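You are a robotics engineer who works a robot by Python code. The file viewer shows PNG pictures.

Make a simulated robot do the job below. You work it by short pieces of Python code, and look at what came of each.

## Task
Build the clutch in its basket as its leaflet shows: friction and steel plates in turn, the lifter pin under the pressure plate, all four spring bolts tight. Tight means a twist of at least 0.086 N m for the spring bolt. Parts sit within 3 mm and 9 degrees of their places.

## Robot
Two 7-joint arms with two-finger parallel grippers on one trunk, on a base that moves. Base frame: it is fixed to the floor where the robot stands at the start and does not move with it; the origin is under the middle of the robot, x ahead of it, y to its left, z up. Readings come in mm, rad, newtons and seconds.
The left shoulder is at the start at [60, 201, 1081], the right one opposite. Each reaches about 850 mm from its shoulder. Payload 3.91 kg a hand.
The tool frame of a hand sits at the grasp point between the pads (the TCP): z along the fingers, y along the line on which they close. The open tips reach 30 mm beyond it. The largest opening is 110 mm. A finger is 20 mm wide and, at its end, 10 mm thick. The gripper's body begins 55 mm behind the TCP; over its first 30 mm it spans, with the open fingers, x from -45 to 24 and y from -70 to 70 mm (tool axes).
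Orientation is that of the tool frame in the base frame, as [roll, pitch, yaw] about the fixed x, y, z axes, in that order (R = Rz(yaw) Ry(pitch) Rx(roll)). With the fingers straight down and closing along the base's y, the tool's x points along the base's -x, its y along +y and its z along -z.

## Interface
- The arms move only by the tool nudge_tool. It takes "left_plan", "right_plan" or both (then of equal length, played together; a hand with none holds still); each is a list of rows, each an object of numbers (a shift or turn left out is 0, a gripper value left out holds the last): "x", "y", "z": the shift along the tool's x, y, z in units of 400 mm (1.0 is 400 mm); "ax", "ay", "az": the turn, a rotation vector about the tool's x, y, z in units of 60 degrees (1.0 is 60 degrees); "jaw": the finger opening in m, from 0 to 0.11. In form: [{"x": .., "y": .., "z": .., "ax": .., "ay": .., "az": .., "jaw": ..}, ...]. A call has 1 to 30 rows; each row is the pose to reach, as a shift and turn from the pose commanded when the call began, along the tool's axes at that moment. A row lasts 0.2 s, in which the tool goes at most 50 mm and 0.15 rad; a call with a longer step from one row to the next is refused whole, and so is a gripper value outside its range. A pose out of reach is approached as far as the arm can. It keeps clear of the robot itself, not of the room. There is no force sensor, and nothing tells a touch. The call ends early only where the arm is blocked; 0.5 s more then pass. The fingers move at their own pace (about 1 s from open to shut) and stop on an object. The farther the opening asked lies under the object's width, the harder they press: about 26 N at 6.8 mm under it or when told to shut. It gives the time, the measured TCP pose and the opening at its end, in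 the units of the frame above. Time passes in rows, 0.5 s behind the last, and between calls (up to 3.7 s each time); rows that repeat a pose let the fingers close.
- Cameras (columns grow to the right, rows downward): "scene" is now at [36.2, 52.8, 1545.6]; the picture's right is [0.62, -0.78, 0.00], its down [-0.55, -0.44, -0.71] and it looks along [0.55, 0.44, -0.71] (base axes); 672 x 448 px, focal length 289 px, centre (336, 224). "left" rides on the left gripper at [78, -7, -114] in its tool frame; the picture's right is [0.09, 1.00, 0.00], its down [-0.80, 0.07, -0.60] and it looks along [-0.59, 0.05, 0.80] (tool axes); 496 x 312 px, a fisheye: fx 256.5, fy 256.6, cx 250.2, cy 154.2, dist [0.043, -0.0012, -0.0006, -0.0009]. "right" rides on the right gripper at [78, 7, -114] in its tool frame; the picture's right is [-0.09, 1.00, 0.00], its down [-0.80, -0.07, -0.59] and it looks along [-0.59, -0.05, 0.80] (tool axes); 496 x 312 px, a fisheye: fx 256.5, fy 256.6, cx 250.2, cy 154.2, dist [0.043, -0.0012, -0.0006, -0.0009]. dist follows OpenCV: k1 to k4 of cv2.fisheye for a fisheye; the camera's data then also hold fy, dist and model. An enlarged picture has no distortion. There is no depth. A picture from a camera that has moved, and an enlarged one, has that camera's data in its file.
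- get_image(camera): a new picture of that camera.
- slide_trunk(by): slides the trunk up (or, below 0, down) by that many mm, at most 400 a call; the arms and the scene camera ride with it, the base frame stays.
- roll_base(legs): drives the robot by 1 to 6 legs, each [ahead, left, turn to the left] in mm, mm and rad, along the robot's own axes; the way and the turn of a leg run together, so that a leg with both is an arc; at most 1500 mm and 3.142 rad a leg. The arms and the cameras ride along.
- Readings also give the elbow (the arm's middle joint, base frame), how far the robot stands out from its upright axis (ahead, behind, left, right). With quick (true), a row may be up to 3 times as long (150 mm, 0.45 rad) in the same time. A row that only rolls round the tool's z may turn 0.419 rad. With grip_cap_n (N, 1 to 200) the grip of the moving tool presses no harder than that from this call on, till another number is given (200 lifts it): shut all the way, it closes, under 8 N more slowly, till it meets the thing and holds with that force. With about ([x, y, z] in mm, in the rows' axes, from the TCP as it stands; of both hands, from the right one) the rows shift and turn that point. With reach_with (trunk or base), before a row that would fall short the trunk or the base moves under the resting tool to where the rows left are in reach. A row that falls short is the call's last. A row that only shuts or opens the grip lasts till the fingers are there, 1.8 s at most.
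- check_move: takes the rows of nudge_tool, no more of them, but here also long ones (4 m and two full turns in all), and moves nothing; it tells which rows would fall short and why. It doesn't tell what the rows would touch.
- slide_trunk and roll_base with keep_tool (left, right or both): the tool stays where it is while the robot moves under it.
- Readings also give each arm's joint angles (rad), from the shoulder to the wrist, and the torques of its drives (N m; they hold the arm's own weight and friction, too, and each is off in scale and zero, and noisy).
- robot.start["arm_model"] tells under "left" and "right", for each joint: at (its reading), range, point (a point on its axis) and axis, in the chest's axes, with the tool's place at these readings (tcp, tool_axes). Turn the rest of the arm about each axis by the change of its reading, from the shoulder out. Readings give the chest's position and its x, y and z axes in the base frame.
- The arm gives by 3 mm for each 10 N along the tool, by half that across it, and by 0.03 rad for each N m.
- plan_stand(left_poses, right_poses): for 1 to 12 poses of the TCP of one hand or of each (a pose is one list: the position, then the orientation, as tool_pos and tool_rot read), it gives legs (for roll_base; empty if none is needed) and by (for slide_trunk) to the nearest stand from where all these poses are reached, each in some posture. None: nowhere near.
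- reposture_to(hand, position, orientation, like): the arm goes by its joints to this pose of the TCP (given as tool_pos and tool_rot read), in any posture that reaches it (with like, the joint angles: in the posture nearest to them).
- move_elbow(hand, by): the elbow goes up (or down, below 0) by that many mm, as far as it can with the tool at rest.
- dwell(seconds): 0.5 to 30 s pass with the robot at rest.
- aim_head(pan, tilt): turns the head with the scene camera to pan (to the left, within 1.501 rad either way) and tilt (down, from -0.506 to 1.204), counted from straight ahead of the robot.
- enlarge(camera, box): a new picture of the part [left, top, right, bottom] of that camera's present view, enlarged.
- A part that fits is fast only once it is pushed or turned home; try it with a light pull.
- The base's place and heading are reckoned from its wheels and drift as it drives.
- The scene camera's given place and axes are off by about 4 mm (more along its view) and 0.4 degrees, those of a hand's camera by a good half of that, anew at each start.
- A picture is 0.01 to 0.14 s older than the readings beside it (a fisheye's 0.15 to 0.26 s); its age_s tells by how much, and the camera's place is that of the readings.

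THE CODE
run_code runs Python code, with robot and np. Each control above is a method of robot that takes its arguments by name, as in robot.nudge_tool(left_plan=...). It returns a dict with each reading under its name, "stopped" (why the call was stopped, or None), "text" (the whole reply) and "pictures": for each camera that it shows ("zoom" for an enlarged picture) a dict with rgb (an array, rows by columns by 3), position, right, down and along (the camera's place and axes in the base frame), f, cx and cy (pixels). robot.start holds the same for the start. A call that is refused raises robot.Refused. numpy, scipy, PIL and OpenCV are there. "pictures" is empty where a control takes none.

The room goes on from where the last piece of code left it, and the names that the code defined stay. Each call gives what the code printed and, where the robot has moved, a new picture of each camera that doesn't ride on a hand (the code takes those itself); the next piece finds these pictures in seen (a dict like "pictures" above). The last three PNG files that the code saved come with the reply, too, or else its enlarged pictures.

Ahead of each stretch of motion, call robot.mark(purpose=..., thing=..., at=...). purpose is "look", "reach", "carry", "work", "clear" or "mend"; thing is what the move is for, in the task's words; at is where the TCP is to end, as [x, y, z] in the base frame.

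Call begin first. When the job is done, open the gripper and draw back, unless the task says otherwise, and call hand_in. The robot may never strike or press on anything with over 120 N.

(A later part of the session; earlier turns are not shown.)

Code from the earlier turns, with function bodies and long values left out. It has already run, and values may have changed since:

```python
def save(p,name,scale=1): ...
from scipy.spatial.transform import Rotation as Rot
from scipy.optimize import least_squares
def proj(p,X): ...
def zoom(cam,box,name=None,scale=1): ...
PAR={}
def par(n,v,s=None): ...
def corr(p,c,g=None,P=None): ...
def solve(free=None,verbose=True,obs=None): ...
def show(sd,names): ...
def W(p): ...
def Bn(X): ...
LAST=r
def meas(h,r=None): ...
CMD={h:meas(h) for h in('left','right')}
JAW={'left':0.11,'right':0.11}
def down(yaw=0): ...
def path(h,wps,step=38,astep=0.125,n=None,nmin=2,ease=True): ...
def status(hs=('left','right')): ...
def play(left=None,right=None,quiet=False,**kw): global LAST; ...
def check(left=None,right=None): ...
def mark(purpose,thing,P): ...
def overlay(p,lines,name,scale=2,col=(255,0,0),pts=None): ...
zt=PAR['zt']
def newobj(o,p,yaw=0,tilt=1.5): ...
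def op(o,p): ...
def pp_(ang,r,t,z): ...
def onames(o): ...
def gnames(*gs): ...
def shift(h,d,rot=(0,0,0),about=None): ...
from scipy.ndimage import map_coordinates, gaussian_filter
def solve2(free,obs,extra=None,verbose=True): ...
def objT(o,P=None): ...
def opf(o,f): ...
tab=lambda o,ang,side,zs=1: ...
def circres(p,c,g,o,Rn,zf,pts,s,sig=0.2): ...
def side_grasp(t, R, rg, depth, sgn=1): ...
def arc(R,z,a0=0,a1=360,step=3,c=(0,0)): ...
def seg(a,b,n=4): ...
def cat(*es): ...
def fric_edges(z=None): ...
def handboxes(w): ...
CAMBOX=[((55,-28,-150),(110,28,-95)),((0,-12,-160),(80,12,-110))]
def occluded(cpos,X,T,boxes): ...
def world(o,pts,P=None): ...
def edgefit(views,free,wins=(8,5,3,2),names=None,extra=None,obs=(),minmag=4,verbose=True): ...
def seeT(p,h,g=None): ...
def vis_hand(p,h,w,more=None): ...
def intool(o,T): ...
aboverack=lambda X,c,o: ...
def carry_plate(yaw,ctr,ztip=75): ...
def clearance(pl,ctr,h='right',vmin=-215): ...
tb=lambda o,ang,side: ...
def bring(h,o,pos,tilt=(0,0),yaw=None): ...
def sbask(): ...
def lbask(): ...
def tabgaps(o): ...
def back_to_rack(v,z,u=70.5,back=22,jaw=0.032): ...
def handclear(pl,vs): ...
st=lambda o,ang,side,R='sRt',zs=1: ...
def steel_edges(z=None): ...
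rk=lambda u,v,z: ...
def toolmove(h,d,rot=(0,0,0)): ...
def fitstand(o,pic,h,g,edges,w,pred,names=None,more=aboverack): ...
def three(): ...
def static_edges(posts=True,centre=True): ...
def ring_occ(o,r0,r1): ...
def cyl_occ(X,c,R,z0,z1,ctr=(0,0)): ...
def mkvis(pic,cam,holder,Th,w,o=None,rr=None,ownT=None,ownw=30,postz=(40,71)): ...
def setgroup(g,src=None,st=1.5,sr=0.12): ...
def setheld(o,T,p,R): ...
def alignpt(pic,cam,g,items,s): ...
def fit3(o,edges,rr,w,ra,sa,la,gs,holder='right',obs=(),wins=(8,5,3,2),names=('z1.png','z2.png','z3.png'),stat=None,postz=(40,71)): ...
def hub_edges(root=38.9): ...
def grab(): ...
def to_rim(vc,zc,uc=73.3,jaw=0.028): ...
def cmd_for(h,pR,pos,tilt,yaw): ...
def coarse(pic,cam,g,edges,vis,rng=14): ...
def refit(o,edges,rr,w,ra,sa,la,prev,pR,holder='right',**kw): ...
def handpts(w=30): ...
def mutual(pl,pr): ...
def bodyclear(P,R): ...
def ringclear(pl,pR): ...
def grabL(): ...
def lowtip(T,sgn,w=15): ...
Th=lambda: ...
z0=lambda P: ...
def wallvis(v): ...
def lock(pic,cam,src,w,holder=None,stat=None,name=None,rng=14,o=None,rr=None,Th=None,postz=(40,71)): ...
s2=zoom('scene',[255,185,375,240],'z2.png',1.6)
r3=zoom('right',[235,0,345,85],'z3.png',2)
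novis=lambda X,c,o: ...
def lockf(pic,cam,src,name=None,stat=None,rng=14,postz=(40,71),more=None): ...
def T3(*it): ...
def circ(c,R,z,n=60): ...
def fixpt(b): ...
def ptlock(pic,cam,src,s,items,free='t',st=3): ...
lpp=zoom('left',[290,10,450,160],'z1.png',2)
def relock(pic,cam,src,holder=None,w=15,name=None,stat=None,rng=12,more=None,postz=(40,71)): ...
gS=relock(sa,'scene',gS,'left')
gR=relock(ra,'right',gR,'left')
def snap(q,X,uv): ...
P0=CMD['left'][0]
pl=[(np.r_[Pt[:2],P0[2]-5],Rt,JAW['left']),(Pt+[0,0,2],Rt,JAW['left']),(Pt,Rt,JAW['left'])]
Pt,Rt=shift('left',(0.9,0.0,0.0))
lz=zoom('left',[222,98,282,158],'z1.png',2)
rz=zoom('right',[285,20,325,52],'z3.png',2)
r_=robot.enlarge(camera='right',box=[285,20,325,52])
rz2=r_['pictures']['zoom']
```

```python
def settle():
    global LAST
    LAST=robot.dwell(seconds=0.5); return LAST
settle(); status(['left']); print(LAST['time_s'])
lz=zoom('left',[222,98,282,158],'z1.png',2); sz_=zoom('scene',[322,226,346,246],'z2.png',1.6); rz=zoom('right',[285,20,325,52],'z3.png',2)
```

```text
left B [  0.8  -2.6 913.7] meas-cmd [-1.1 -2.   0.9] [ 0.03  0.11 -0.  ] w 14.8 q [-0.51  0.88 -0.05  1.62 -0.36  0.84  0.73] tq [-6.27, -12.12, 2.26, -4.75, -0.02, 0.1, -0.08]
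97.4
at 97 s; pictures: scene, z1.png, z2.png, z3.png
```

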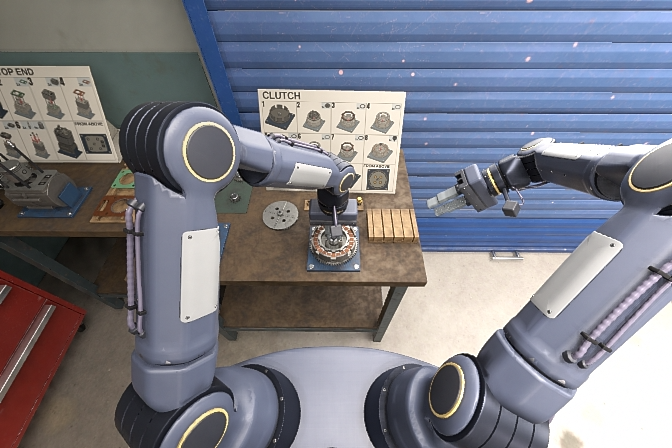

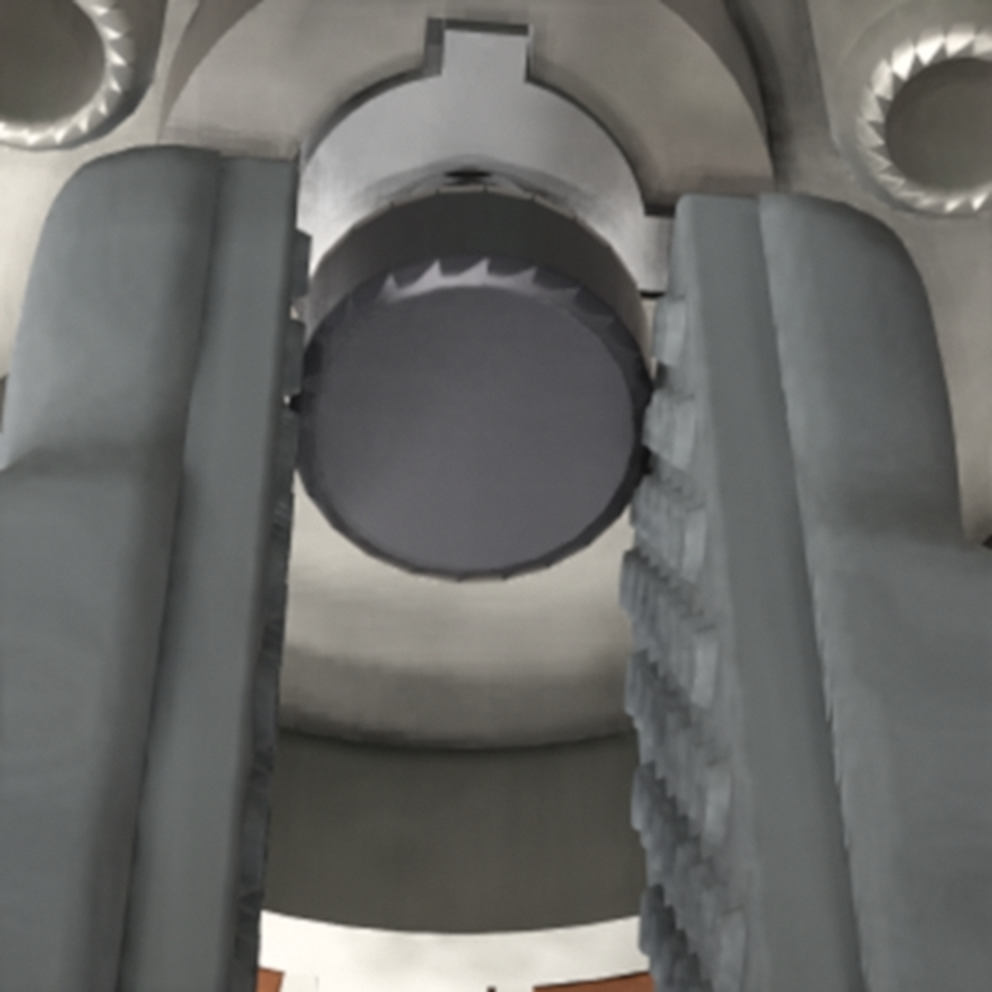

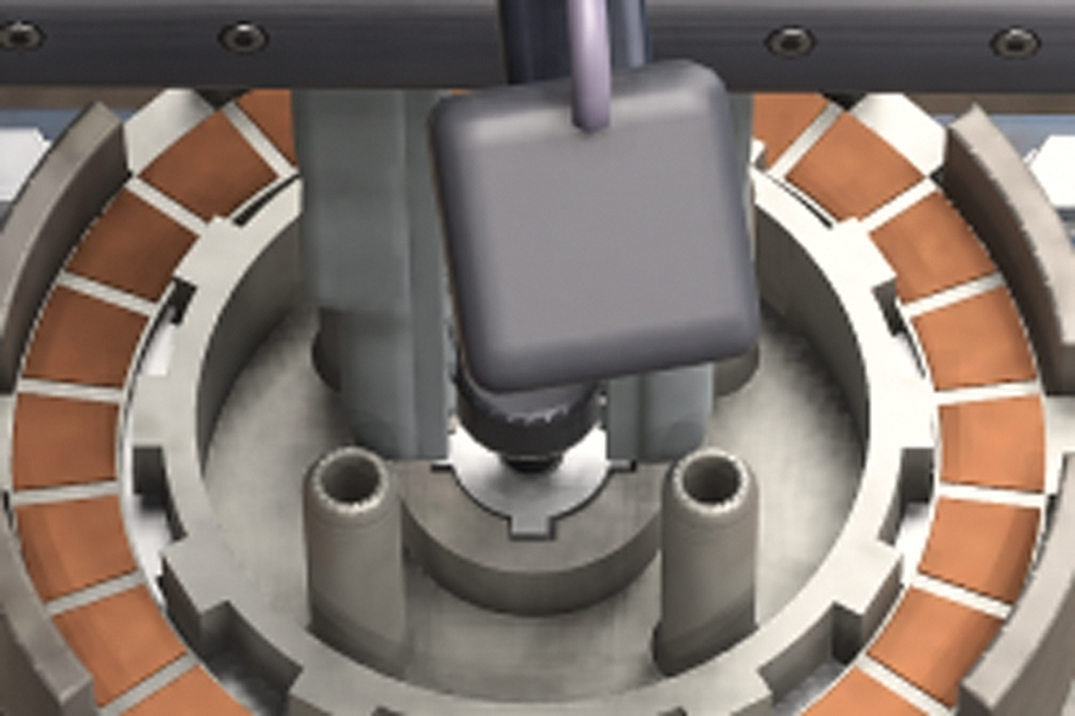

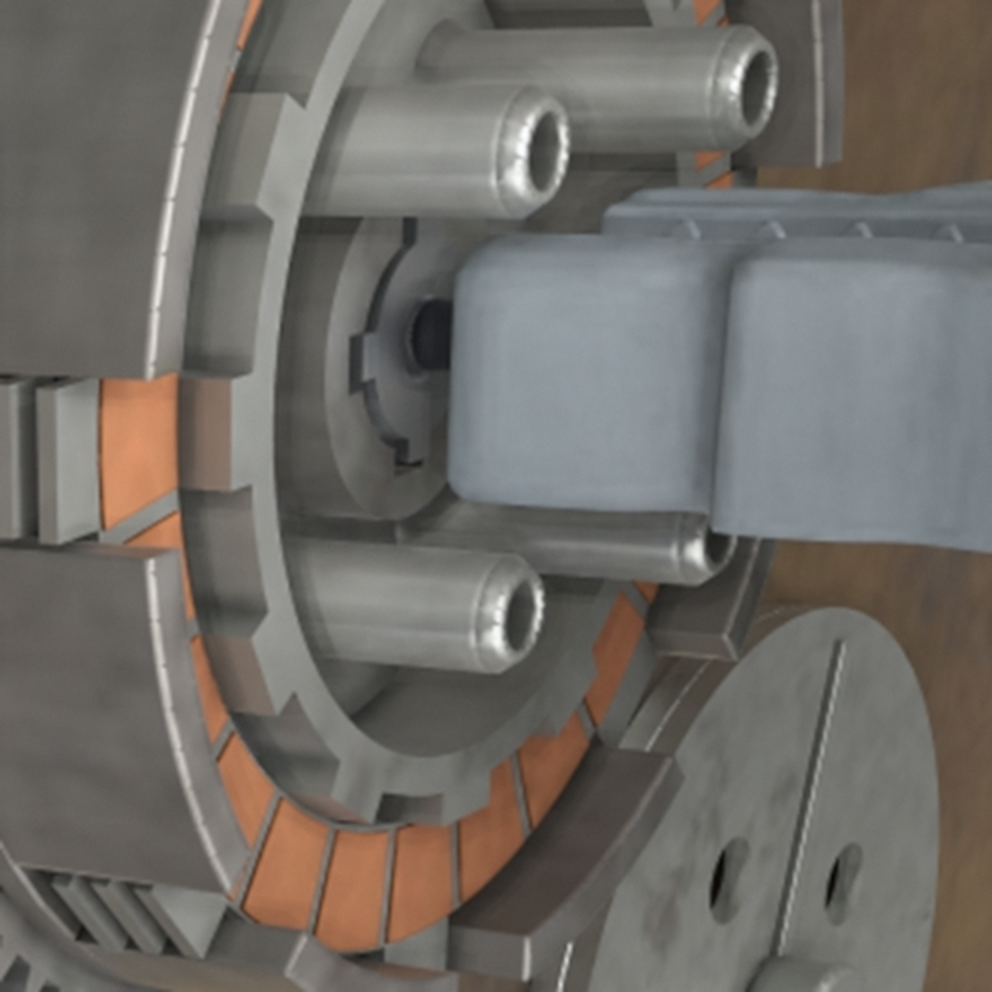

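```python
z0=meas('left')[0][2]
Pt,Rt=shift('left',(0.25,-0.15,-4)); J=JAW['left']
play(left=[(Pt+[0,0,2],Rt,J),(Pt,Rt,J)])
dz=z0-meas('left')[0][2]; print('went down',dz)
if dz>2.8:
    Pt,Rt=shift('left',(0,0,-9.0))
    mark('work','lifter pin',Pt)
    play(left=[(Pt+[0,0,5],Rt,J),(Pt+[0,0,2],Rt,J),(Pt,Rt,J)])
    print('went down',z0-meas('left')[0][2])
settle()
lz=zoom('left',[222,98,282,158],'z1.png',2); sz_=zoom('scene',[322,226,346,246],'z2.png',1.6); rz=zoom('right',[285,20,325,52],'z3.png',2)
```

```text
t 98.2 rows 2 chest [70.1, 413.8, 1080.3]
left B [  1.6  -3.4 910.5] meas-cmd [-0.6 -2.6  1.7] [ 0.03  0.11 -0.  ] w 14.8 q [-0.51  0.89 -0.05  1.62 -0.37  0.84  0.73] tq [-6.06, -12.05, 2.29, -4.79, 0.0, 0.03, -0.1]
went down 3.2000000000000455
t 99.0 rows 3 chest [69.9, 413.8, 1080.5]
left B [  2.5  -2.  901.9] meas-cmd [ 0.3 -1.3  2.1] [ 0.03  0.06 -0.  ] w 14.8 q [-0.51  0.9  -0.06  1.62 -0.37  0.81  0.74] tq [-6.63, -10.77, 1.87, -2.56, 0.04, 0.26, -0.02]
went down 11.800000000000068
at 100 s; pictures: scene, z1.png, z2.png, z3.png
```

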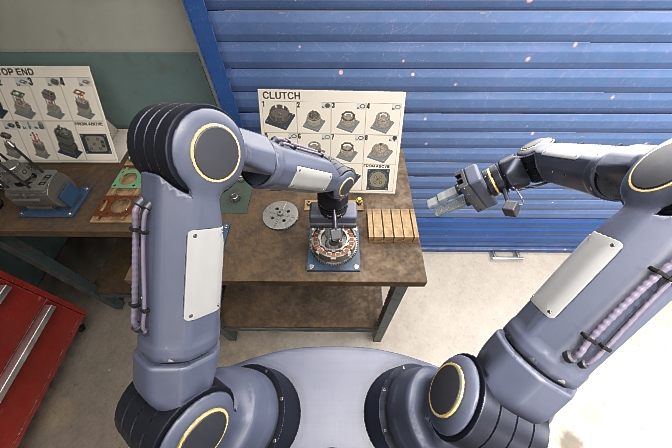

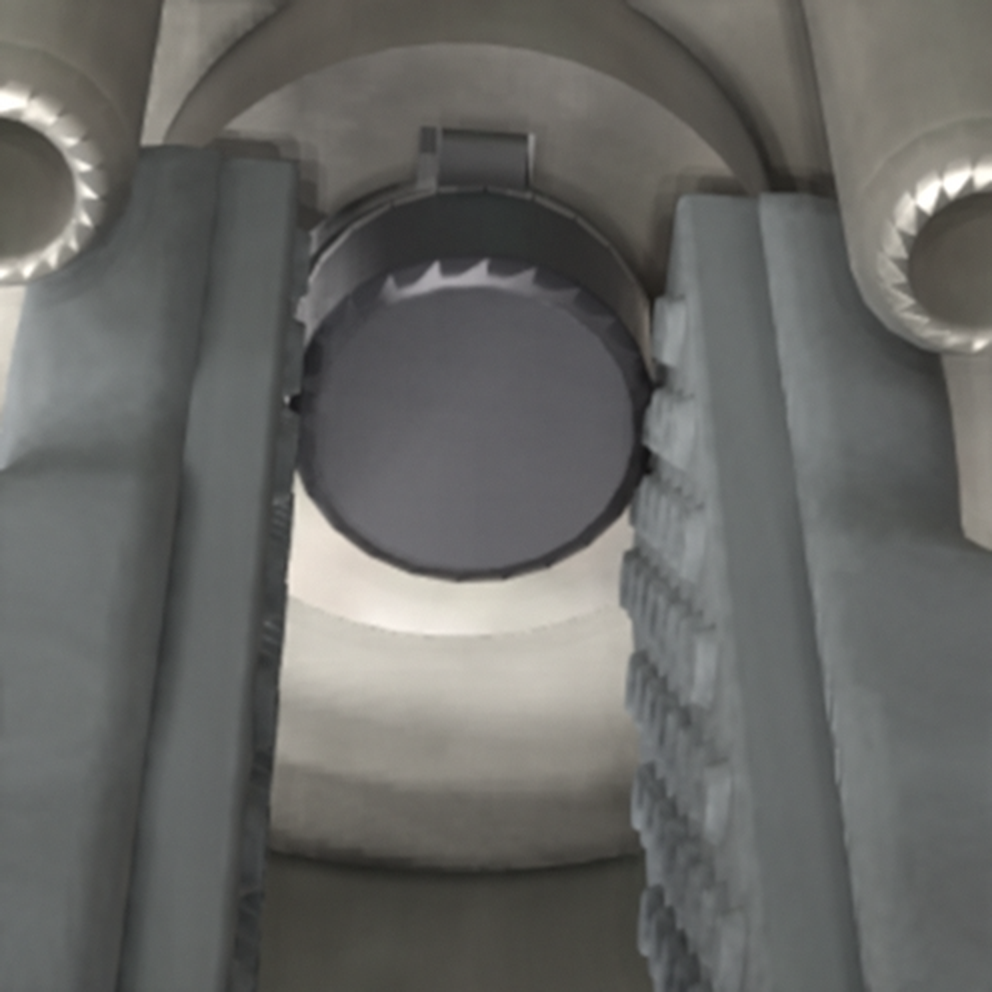

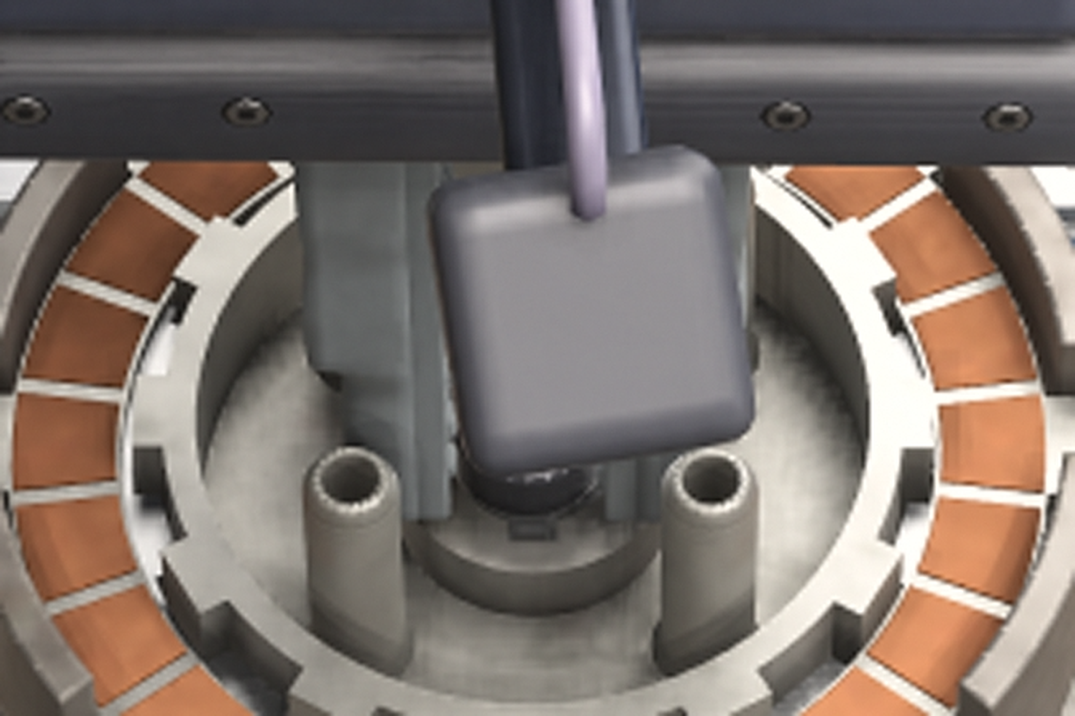

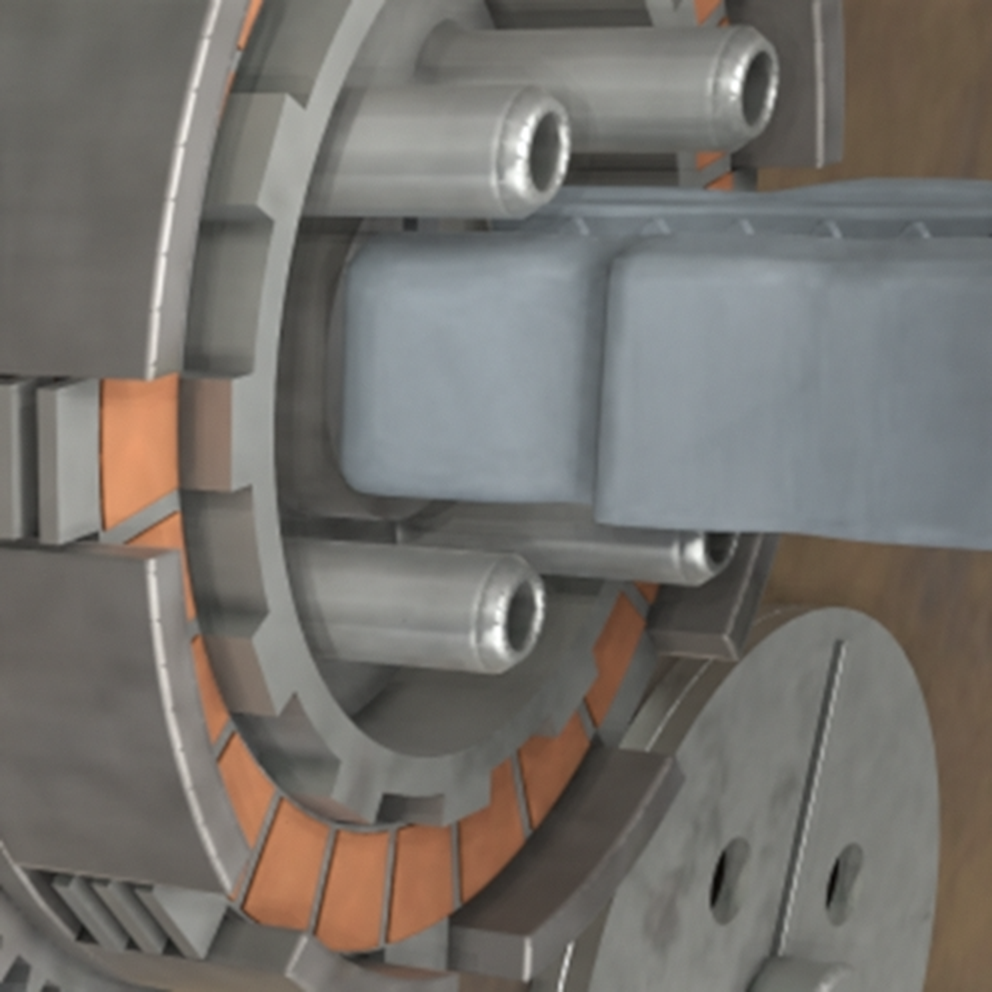

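```python
newobj('PP',(115,165,8),-15,0.3)
par('bz',12,5); par('hr',25.82,0.3)
setgroup('Lpp',None,3)
hole=lambda k: opf('PP',lambda P,k=k:pp_(45+90*k,P['hr'],0,0))
bt=opf('PP',lambda P:(0,0,P['bz']))
def mk(p,c,g,s,items,sig=1.2): return (p,c,g,[f for f,_ in items],np.array([uv for _,uv in items],float)/s,sig/s)
oL=mk(lpp,'left','Lpp',2,[(hole(0),(405,627)),(hole(3),(222,555)),(hole(1),(560,412)),(hole(2),(358,321)),(bt,(417,510))])
oS=mk(s2,'scene','K21x',1.6,[(hole(0),(200,323)),(hole(3),(301,346)),(hole(1),(159,405)),(hole(2),(261,429)),(bt,(224,354))])
oR=mk(r3,'right','K23x',2,[(hole(0),(753,821)),(hole(3),(693,826)),(hole(1),(784,680)),(hole(2),(722,679)),(bt,(781,758))])
sd=solve(onames('PP')+['bz','hr']+gnames('Lpp')[:3],obs=[oL,oS,oR]); show(sd,onames('PP')+['bz','hr']+gnames('Lpp')[:3])
def ocirc(o,R,z,c=(0,0),n=80):
    a=np.linspace(0,2*np.pi,n); return world(o,np.c_[c[0]+R*np.cos(a),c[1]+R*np.sin(a),np.full(n,z)])
Ls=[ocirc('PP',54,0),ocirc('PP',54,-4),ocirc('PP',54,-PAR['PP_z']),ocirc('PP',9,0),ocirc('PP',9,PAR['bz']-2),ocirc('PP',4,PAR['bz'])]+[ocirc('PP',5.75,0,pp_(45+90*k,25.82,0,0)) for k in range(4)]
overlay(corr(lpp,'left','Lpp'),Ls,'z1.png',2); overlay(corr(s2,'scene','K21x'),Ls,'z2.png',1.6)
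rpp=zoom('right',[296,42,336,86]); overlay(corr(rpp,'right',gR),Ls,'z3.png',2)
```

```text
Lpp 5 rms 0.4 max 0.9 at 0
K21x 5 rms 0.78 max 1.5 at 2
K23x 5 rms 0.66 max 1.1 at 4
PP_x=112.88±0.16, PP_y=163.45±0.21, PP_z=9.83±0.20, PP_rx=0.06±0.24, PP_ry=0.11±0.24, PP_a=-14.91±0.19, bz=12.09±0.27, hr=25.83±0.13, Lpp_t0=1.17±0.56, Lpp_t1=-1.46±0.42, Lpp_t2=-2.30±1.02
at 100 s; pictures: z1.png, z2.png, z3.png
```

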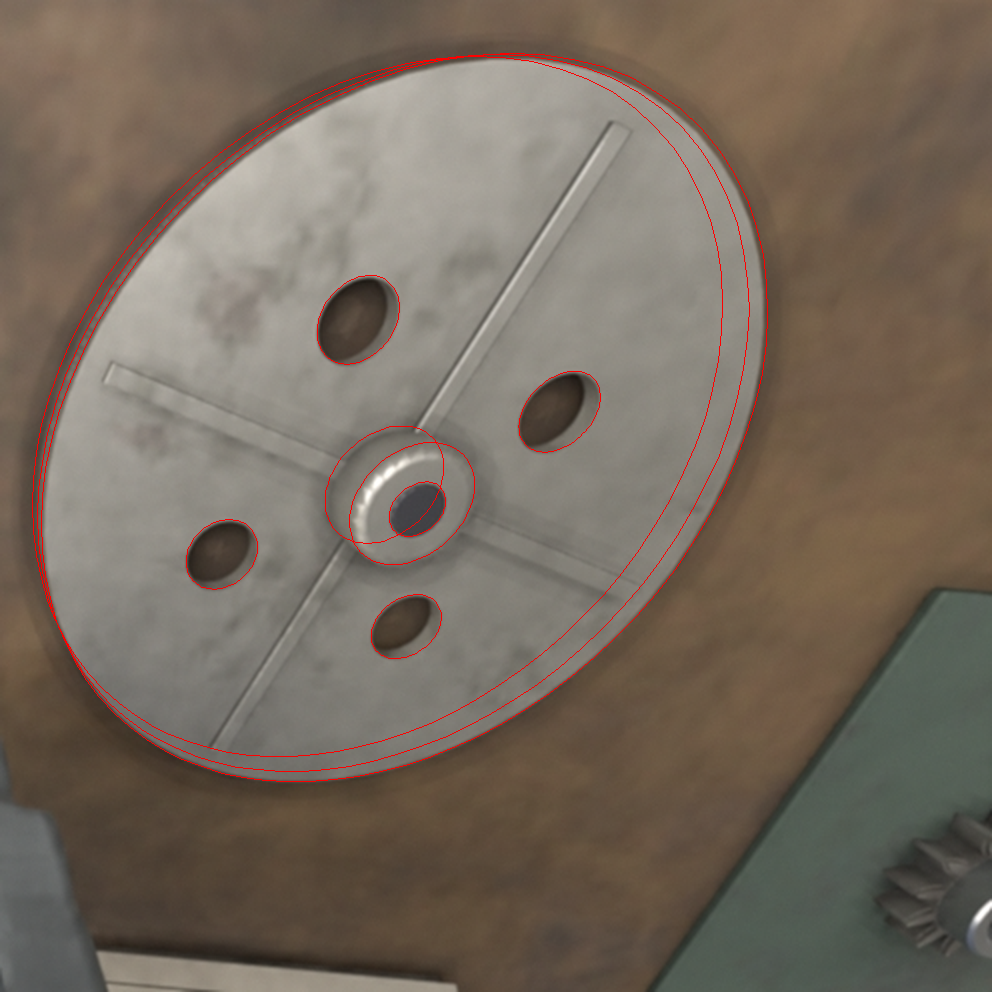

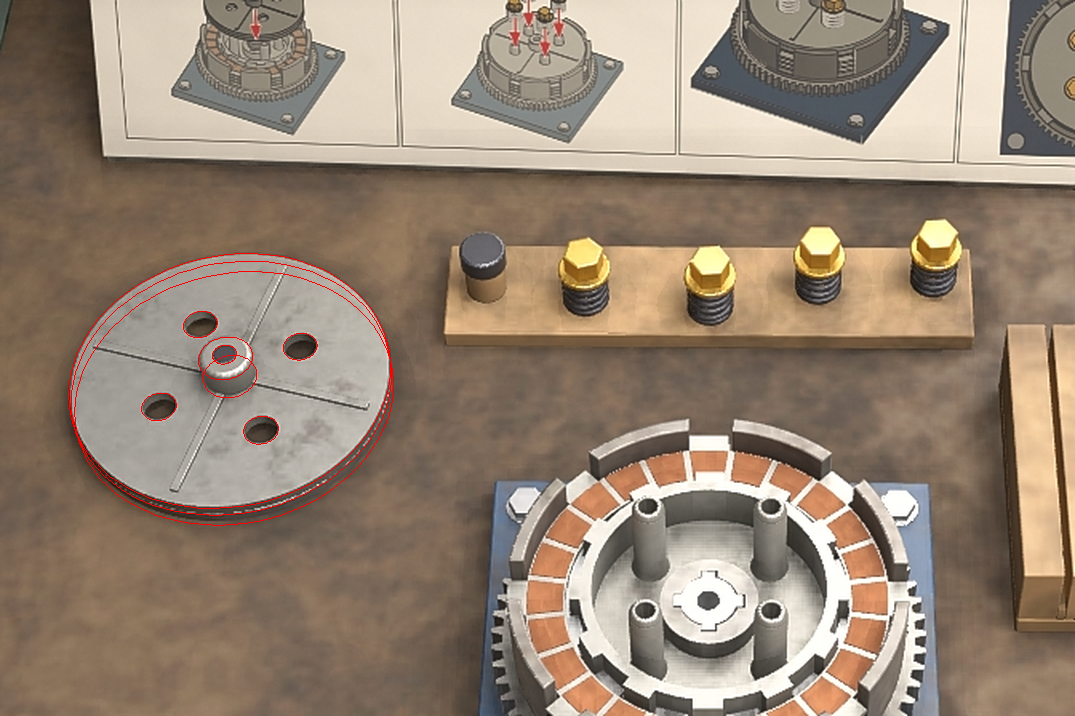

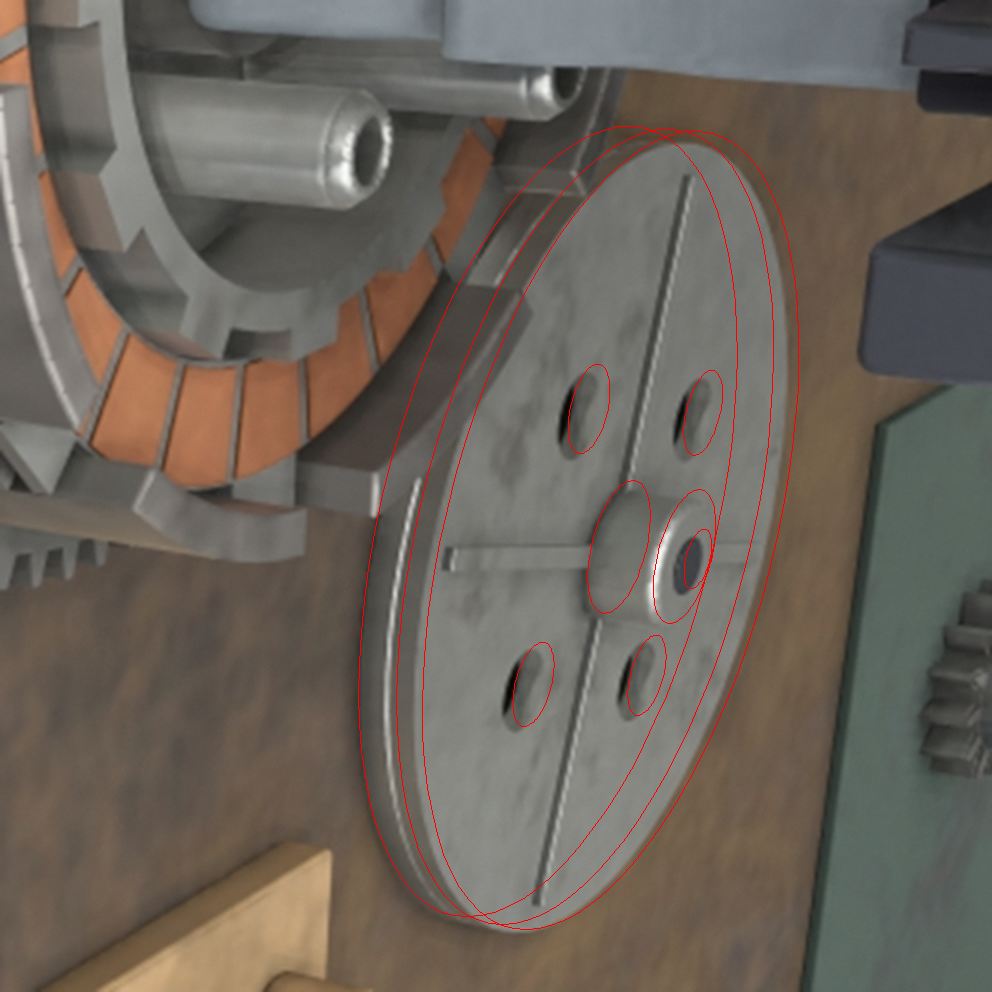

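```python
P0,R0=CMD['left']
mark('clear','lifter pin',P0+[0,0,45])
play(left=[(P0+[0,0,1.5],R0,0.026)],quiet=True)
P0,R0=CMD['left']
Pt=W((PAR['PP_x']+2.8,PAR['PP_y']-1.5,zt+9.5+12+8+30-1.7)); Rt=down(-14.9)
pl=path('left',[(P0+[0,0,30],R0,0.026),(W((30,40,zt+122)),down(-3),0.027),(W((90,135,zt+105)),down(-12),0.028),(Pt,Rt,0.028)],step=34)
print([np.round(Bn(p[0])-[0,0,zt+30]).tolist() for p in pl]); check(left=pl)
mark('reach','pressure plate',W((PAR['PP_x'],PAR['PP_y'],zt+42)))
play(left=pl); settle()
la=zoom('left',[160,10,350,200],'z1.png',2); sa=zoom('scene',[300,215,370,275],'z2.png',1.6); ra=zoom('right',[235,0,345,85],'z3.png',2)
```

```text
[[2.0, -1.0, 62.0], [3.0, -0.0, 81.0], [20.0, 25.0, 90.0], [38.0, 53.0, 92.0], [55.0, 81.0, 89.0], [72.0, 109.0, 84.0], [88.0, 132.0, 76.0], [102.0, 149.0, 60.0], [111.0, 158.0, 39.0], [116.0, 162.0, 28.0]]
left 10 every row is in reach
t 102.7 rows 10 chest [70.2, 414.3, 1080.4]
left B [115.  160.1 879.7] meas-cmd [-0.7 -1.9 -0.5] [-0.09  0.02  0.29] w 27.8 q [-0.08  0.97  0.    1.31 -0.44  0.94  0.08] tq [-7.54, -14.66, 2.23, -4.94, -0.11, -0.06, -0.01]
at 103 s; pictures: scene, z1.png, z2.png, z3.png
```

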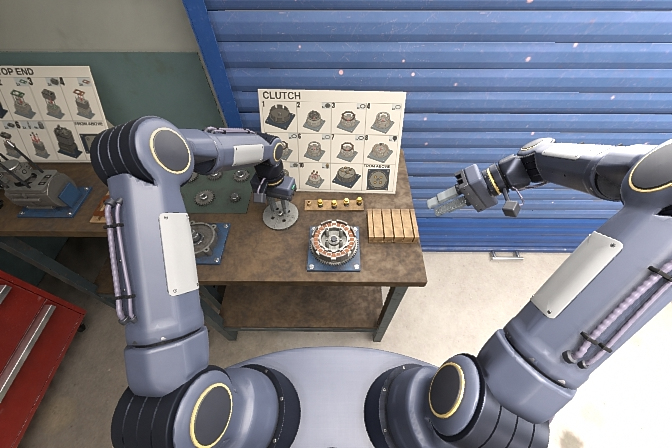

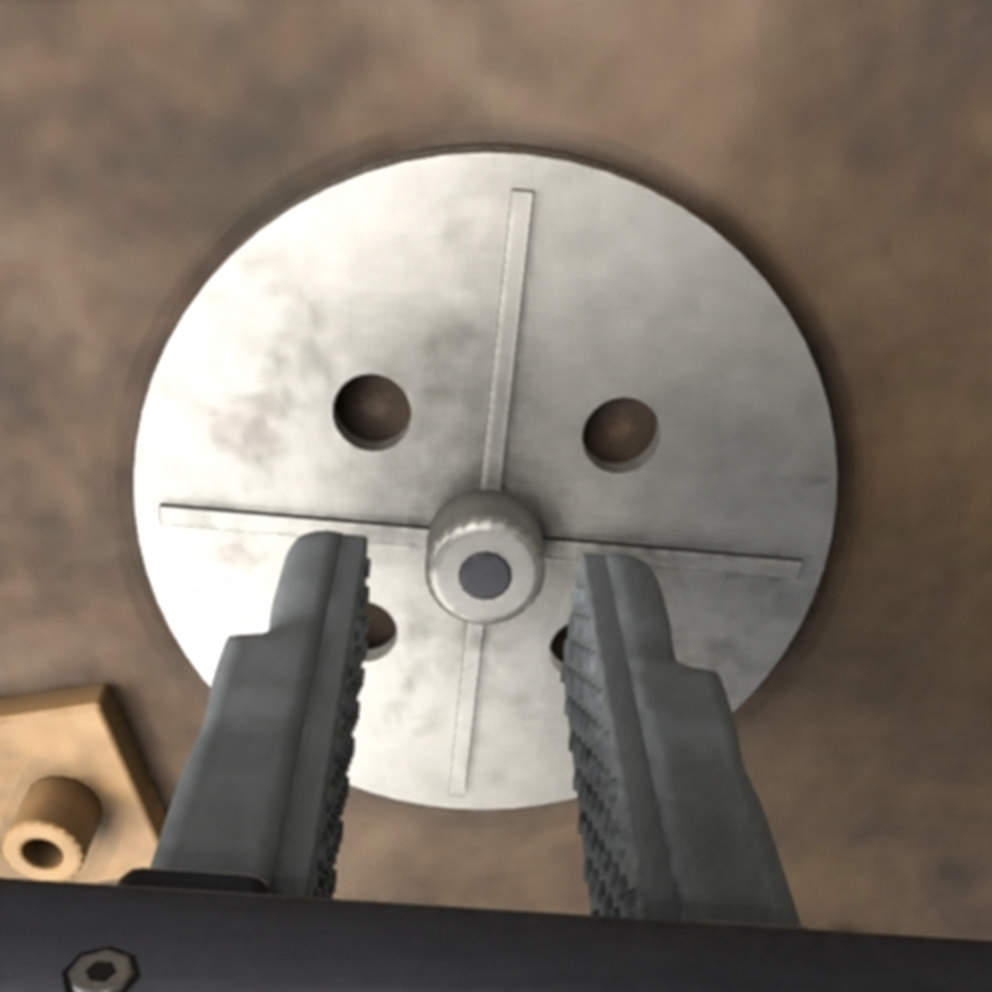

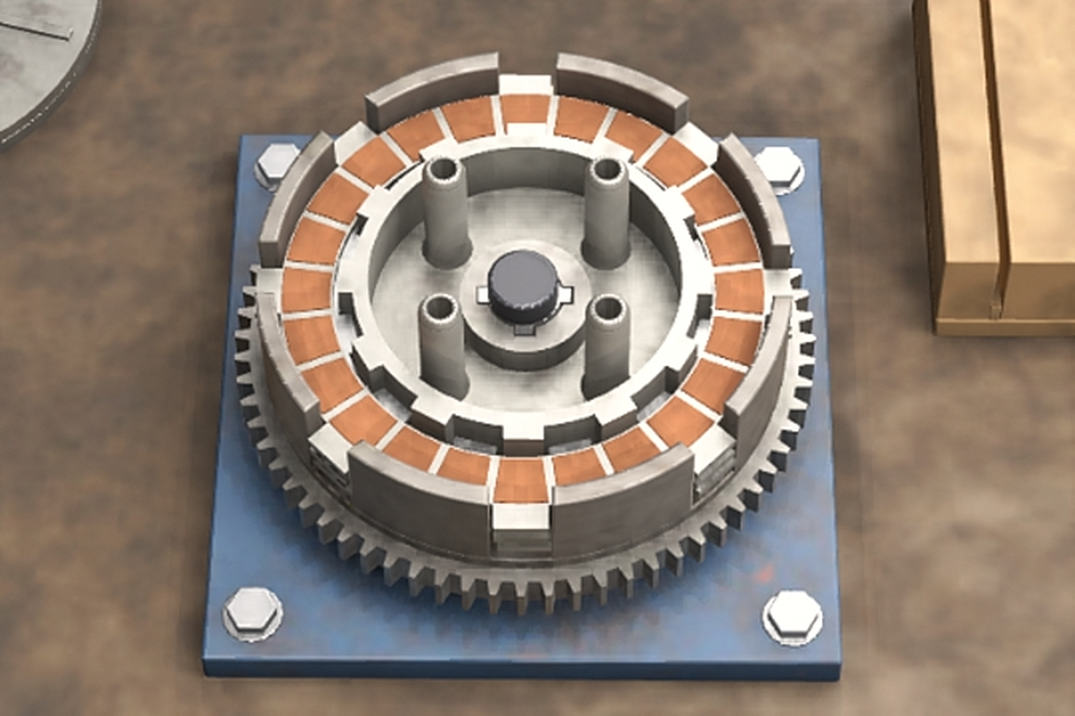

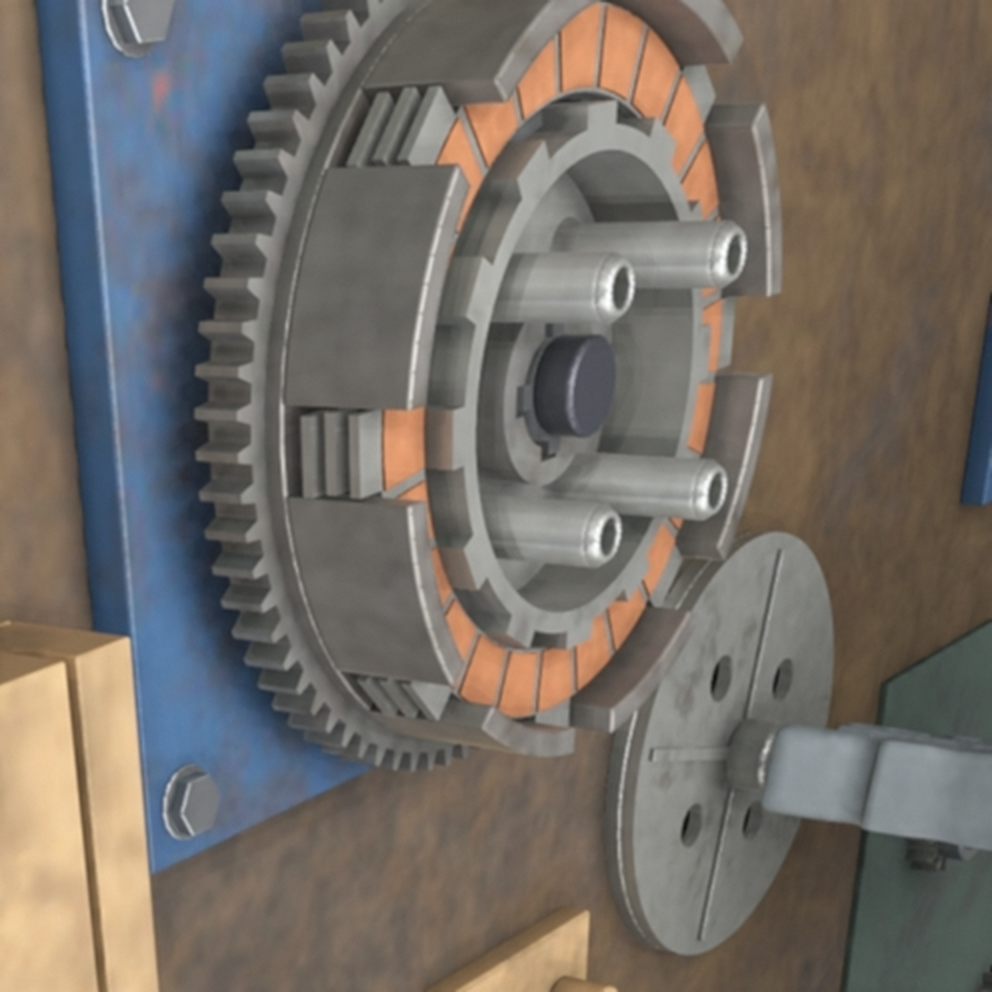

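```python
sb=zoom('scene',[258,192,304,232]); rb=zoom('right',[296,42,336,86])
gS=lockf(sa,'scene',gS); gR=lockf(ra,'right',gR)
setgroup('Lp2',None,3)
oL2=mk(la,'left','Lp2',2,[(hole(2),(372,412)),(hole(1),(621,434)),(bt,(485,574))])
solve(gnames('Lp2')[:3],obs=[oL2])
def ppedges(Ro=53.3,rh=5.6,rd=3.8):
    return cat(arc(Ro,0,step=4),arc(rd,PAR['bz'],step=20),*[arc(rh,0,step=15,c=np.array(pp_(45+90*k,PAR['hr'],0,0))[:2]) for k in range(4)])
def radscan(pic,q,o,R,z,c=(0,0),rng=1.2,vis=None):
    im=pic['rgb'].astype(float).mean(2); a=np.radians(np.arange(0,360,3)); rs=np.arange(R-rng,R+rng,0.02); out=[]
    for t in a:
        X=world(o,np.c_[c[0]+rs*np.cos(t),c[1]+rs*np.sin(t),np.full(len(rs),z)])
        if vis is not None and not vis(X[[0,-1]],q['position'],o).all(): continue
        uv=proj(q,X)-0.5; p=map_coordinates(im,[uv[:,1],uv[:,0]],order=3); g=np.abs(np.gradient(gaussian_filter(p,4)))
        out.append((t,rs[g.argmax()]))
    out=np.array(out); A=np.c_[np.ones(len(out)),np.cos(out[:,0]),np.sin(out[:,0])]
    s=least_squares(lambda x:A@x-out[:,1],[R,0,0],loss='cauchy',f_scale=0.1); return np.round(s.x,2),len(out)
Th=lambda:seeT(la,'left','Lp2')
vL=lambda X,c,o:~occluded(c,X,Th(),handboxes(28))
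vS=lambda X,c,o:~occluded(c,X,Th(),handboxes(28)+CAMBOX)
vR=lambda X,c,o:~occluded(c,X,Th(),handboxes(28)+CAMBOX)&~cyl_occ(X,c,61,30,60)
E=ppedges()
edgefit([(la,'left','Lp2',[('PP',E)],vL),(sb,'scene',gS,[('PP',E)],vS),(rb,'right',gR,[('PP',E)],vR)],onames('PP')+gnames('Lp2'),wins=(5,3,2),names=['z1.png','z2.png','z3.png'])
q=corr(la,'left','Lp2')
print('outer',radscan(la,q,'PP',53.3,0,vis=vL)); print('disc',radscan(la,q,'PP',3.8,PAR['bz'],vis=vL))
for k in(1,2): print('hole',radscan(la,q,'PP',5.6,0,pp_(45+90*k,PAR['hr'],0,0),vis=vL))
p_,R_=intool('PP',Th()); print(p_,np.degrees(Rot.from_matrix(R_@np.diag([-1,1,-1])).as_rotvec()),Bn(Th()[0])-[0,0,zt])
```

```text
K28x/None n=273 med=0.29px

K29x/None n=196 med=0.66px

Lp2 3 rms 0.2 max 0.3 at 0
Lp2/PP n=148 med=0.24px; K28x/PP n=153 med=0.26px; K29x/PP n=150 med=0.26px
PP_x=113.68±0.03, PP_y=163.56±0.04, PP_z=8.66±0.03, PP_rx=0.20±0.04, PP_ry=-0.08±0.05, PP_a=-15.02±0.07
outer (array([53.33,  0.  , -0.02]), 94)
disc (array([ 3.88, -0.03,  0.  ]), 120)
hole (array([ 5.62,  0.09, -0.1 ]), 120)
hole (array([5.59, 0.12, 0.16]), 120)
[ 1.097  2.422 49.667] [-0.129  0.08   0.35 ] [114.02  160.894  58.324]
at 103 s; pictures: z1.png, z2.png, z3.png
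```

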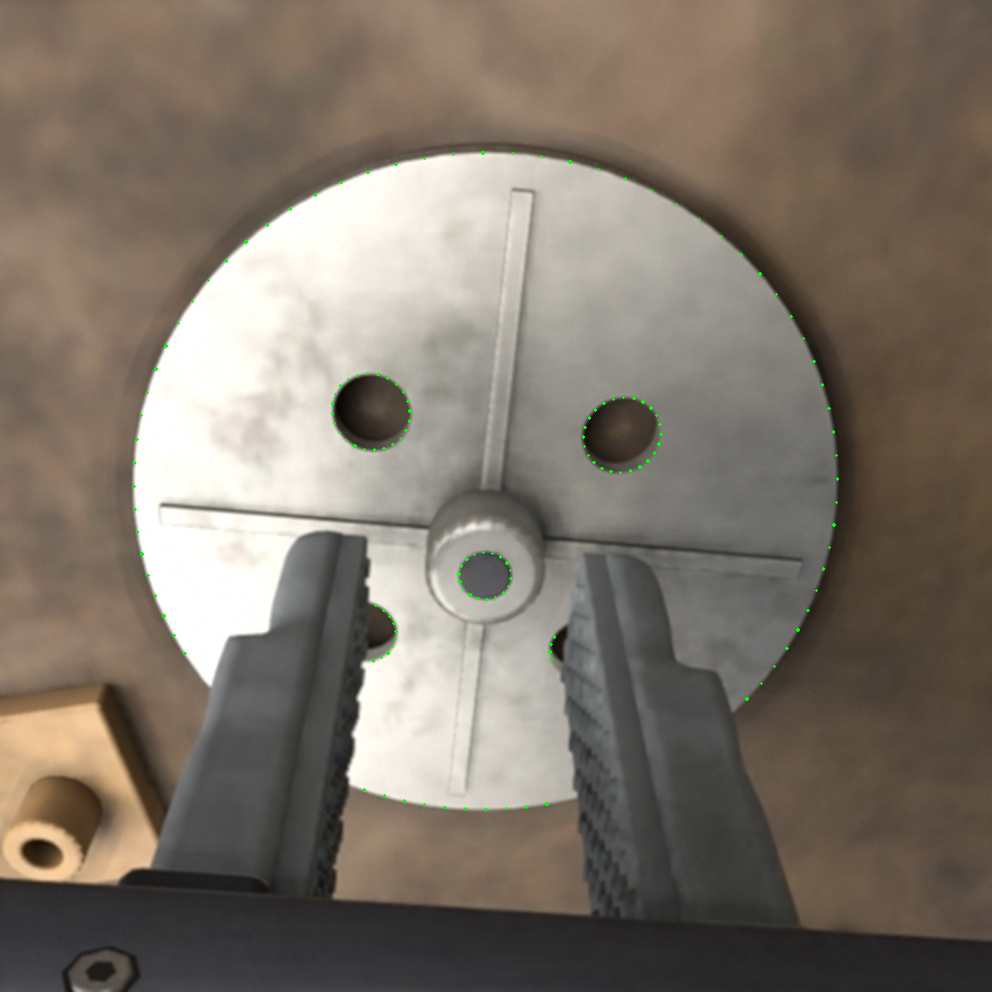

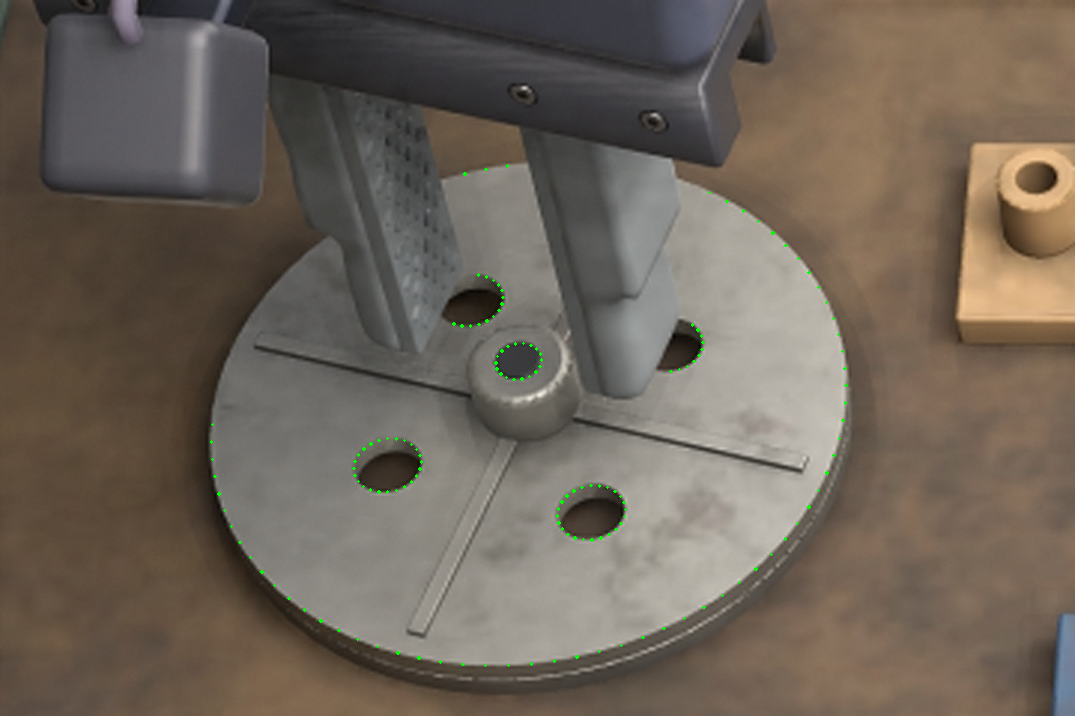

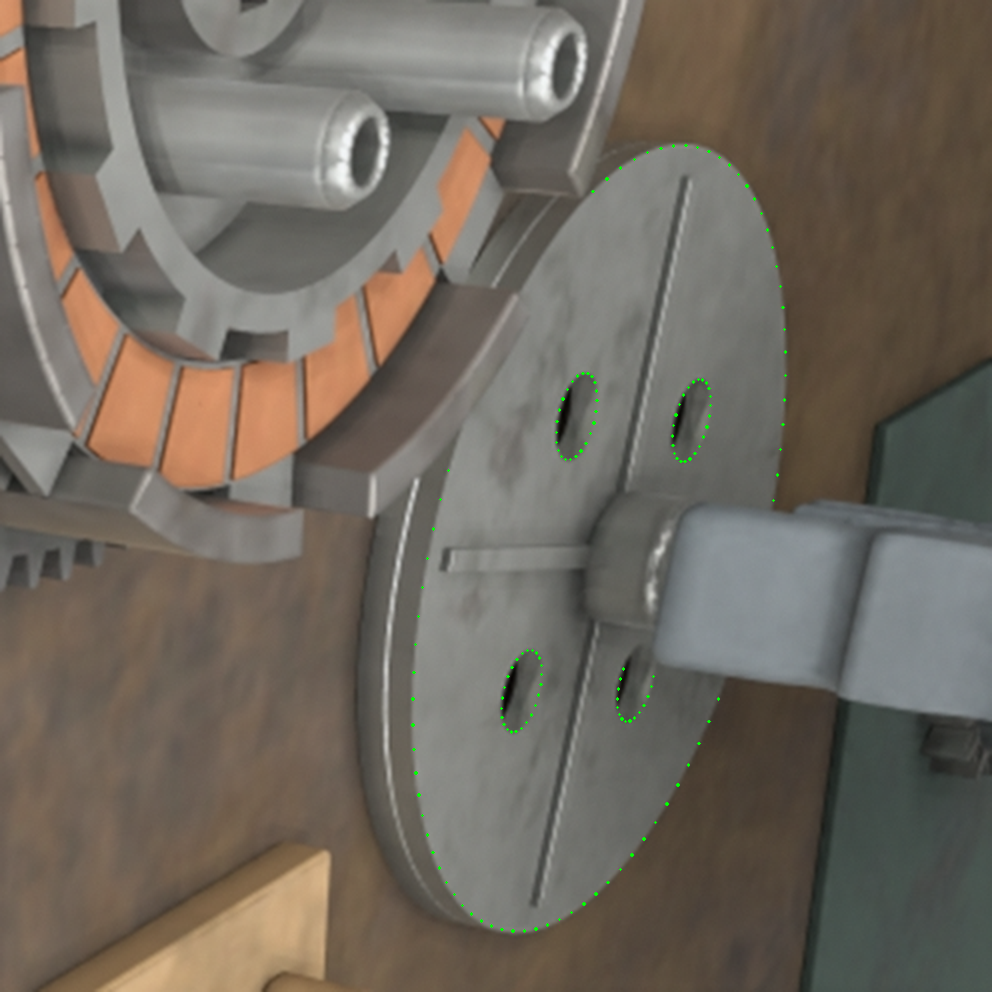

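```python
Pg,Rg=toolmove('left',(1.1,2.4,17.0),(0,0,0.2))
pl=[(Pg+[0,0,9],Rg,0.028),(Pg+[0,0,2.5],Rg,0.028),(Pg,Rg,0.028),(Pg,Rg,0.008)]
mark('reach','pressure plate',Pg)
play(left=pl)
la=zoom('left',[160,10,350,200],'z1.png',2)
```

```text
t 104.7 rows 4 chest [70.2, 414.3, 1080.4]
left B [113.3 162.4 863.7] meas-cmd [-1.9 -2.1  0.5] [-0.02  0.06 -0.14] w 16.9 q [-0.07  0.99 -0.    1.31 -0.44  0.91  0.08] tq [-8.35, -13.8, 2.34, -4.97, -0.06, 0.1, -0.04]
at 105 s; pictures: scene, z1.png
```

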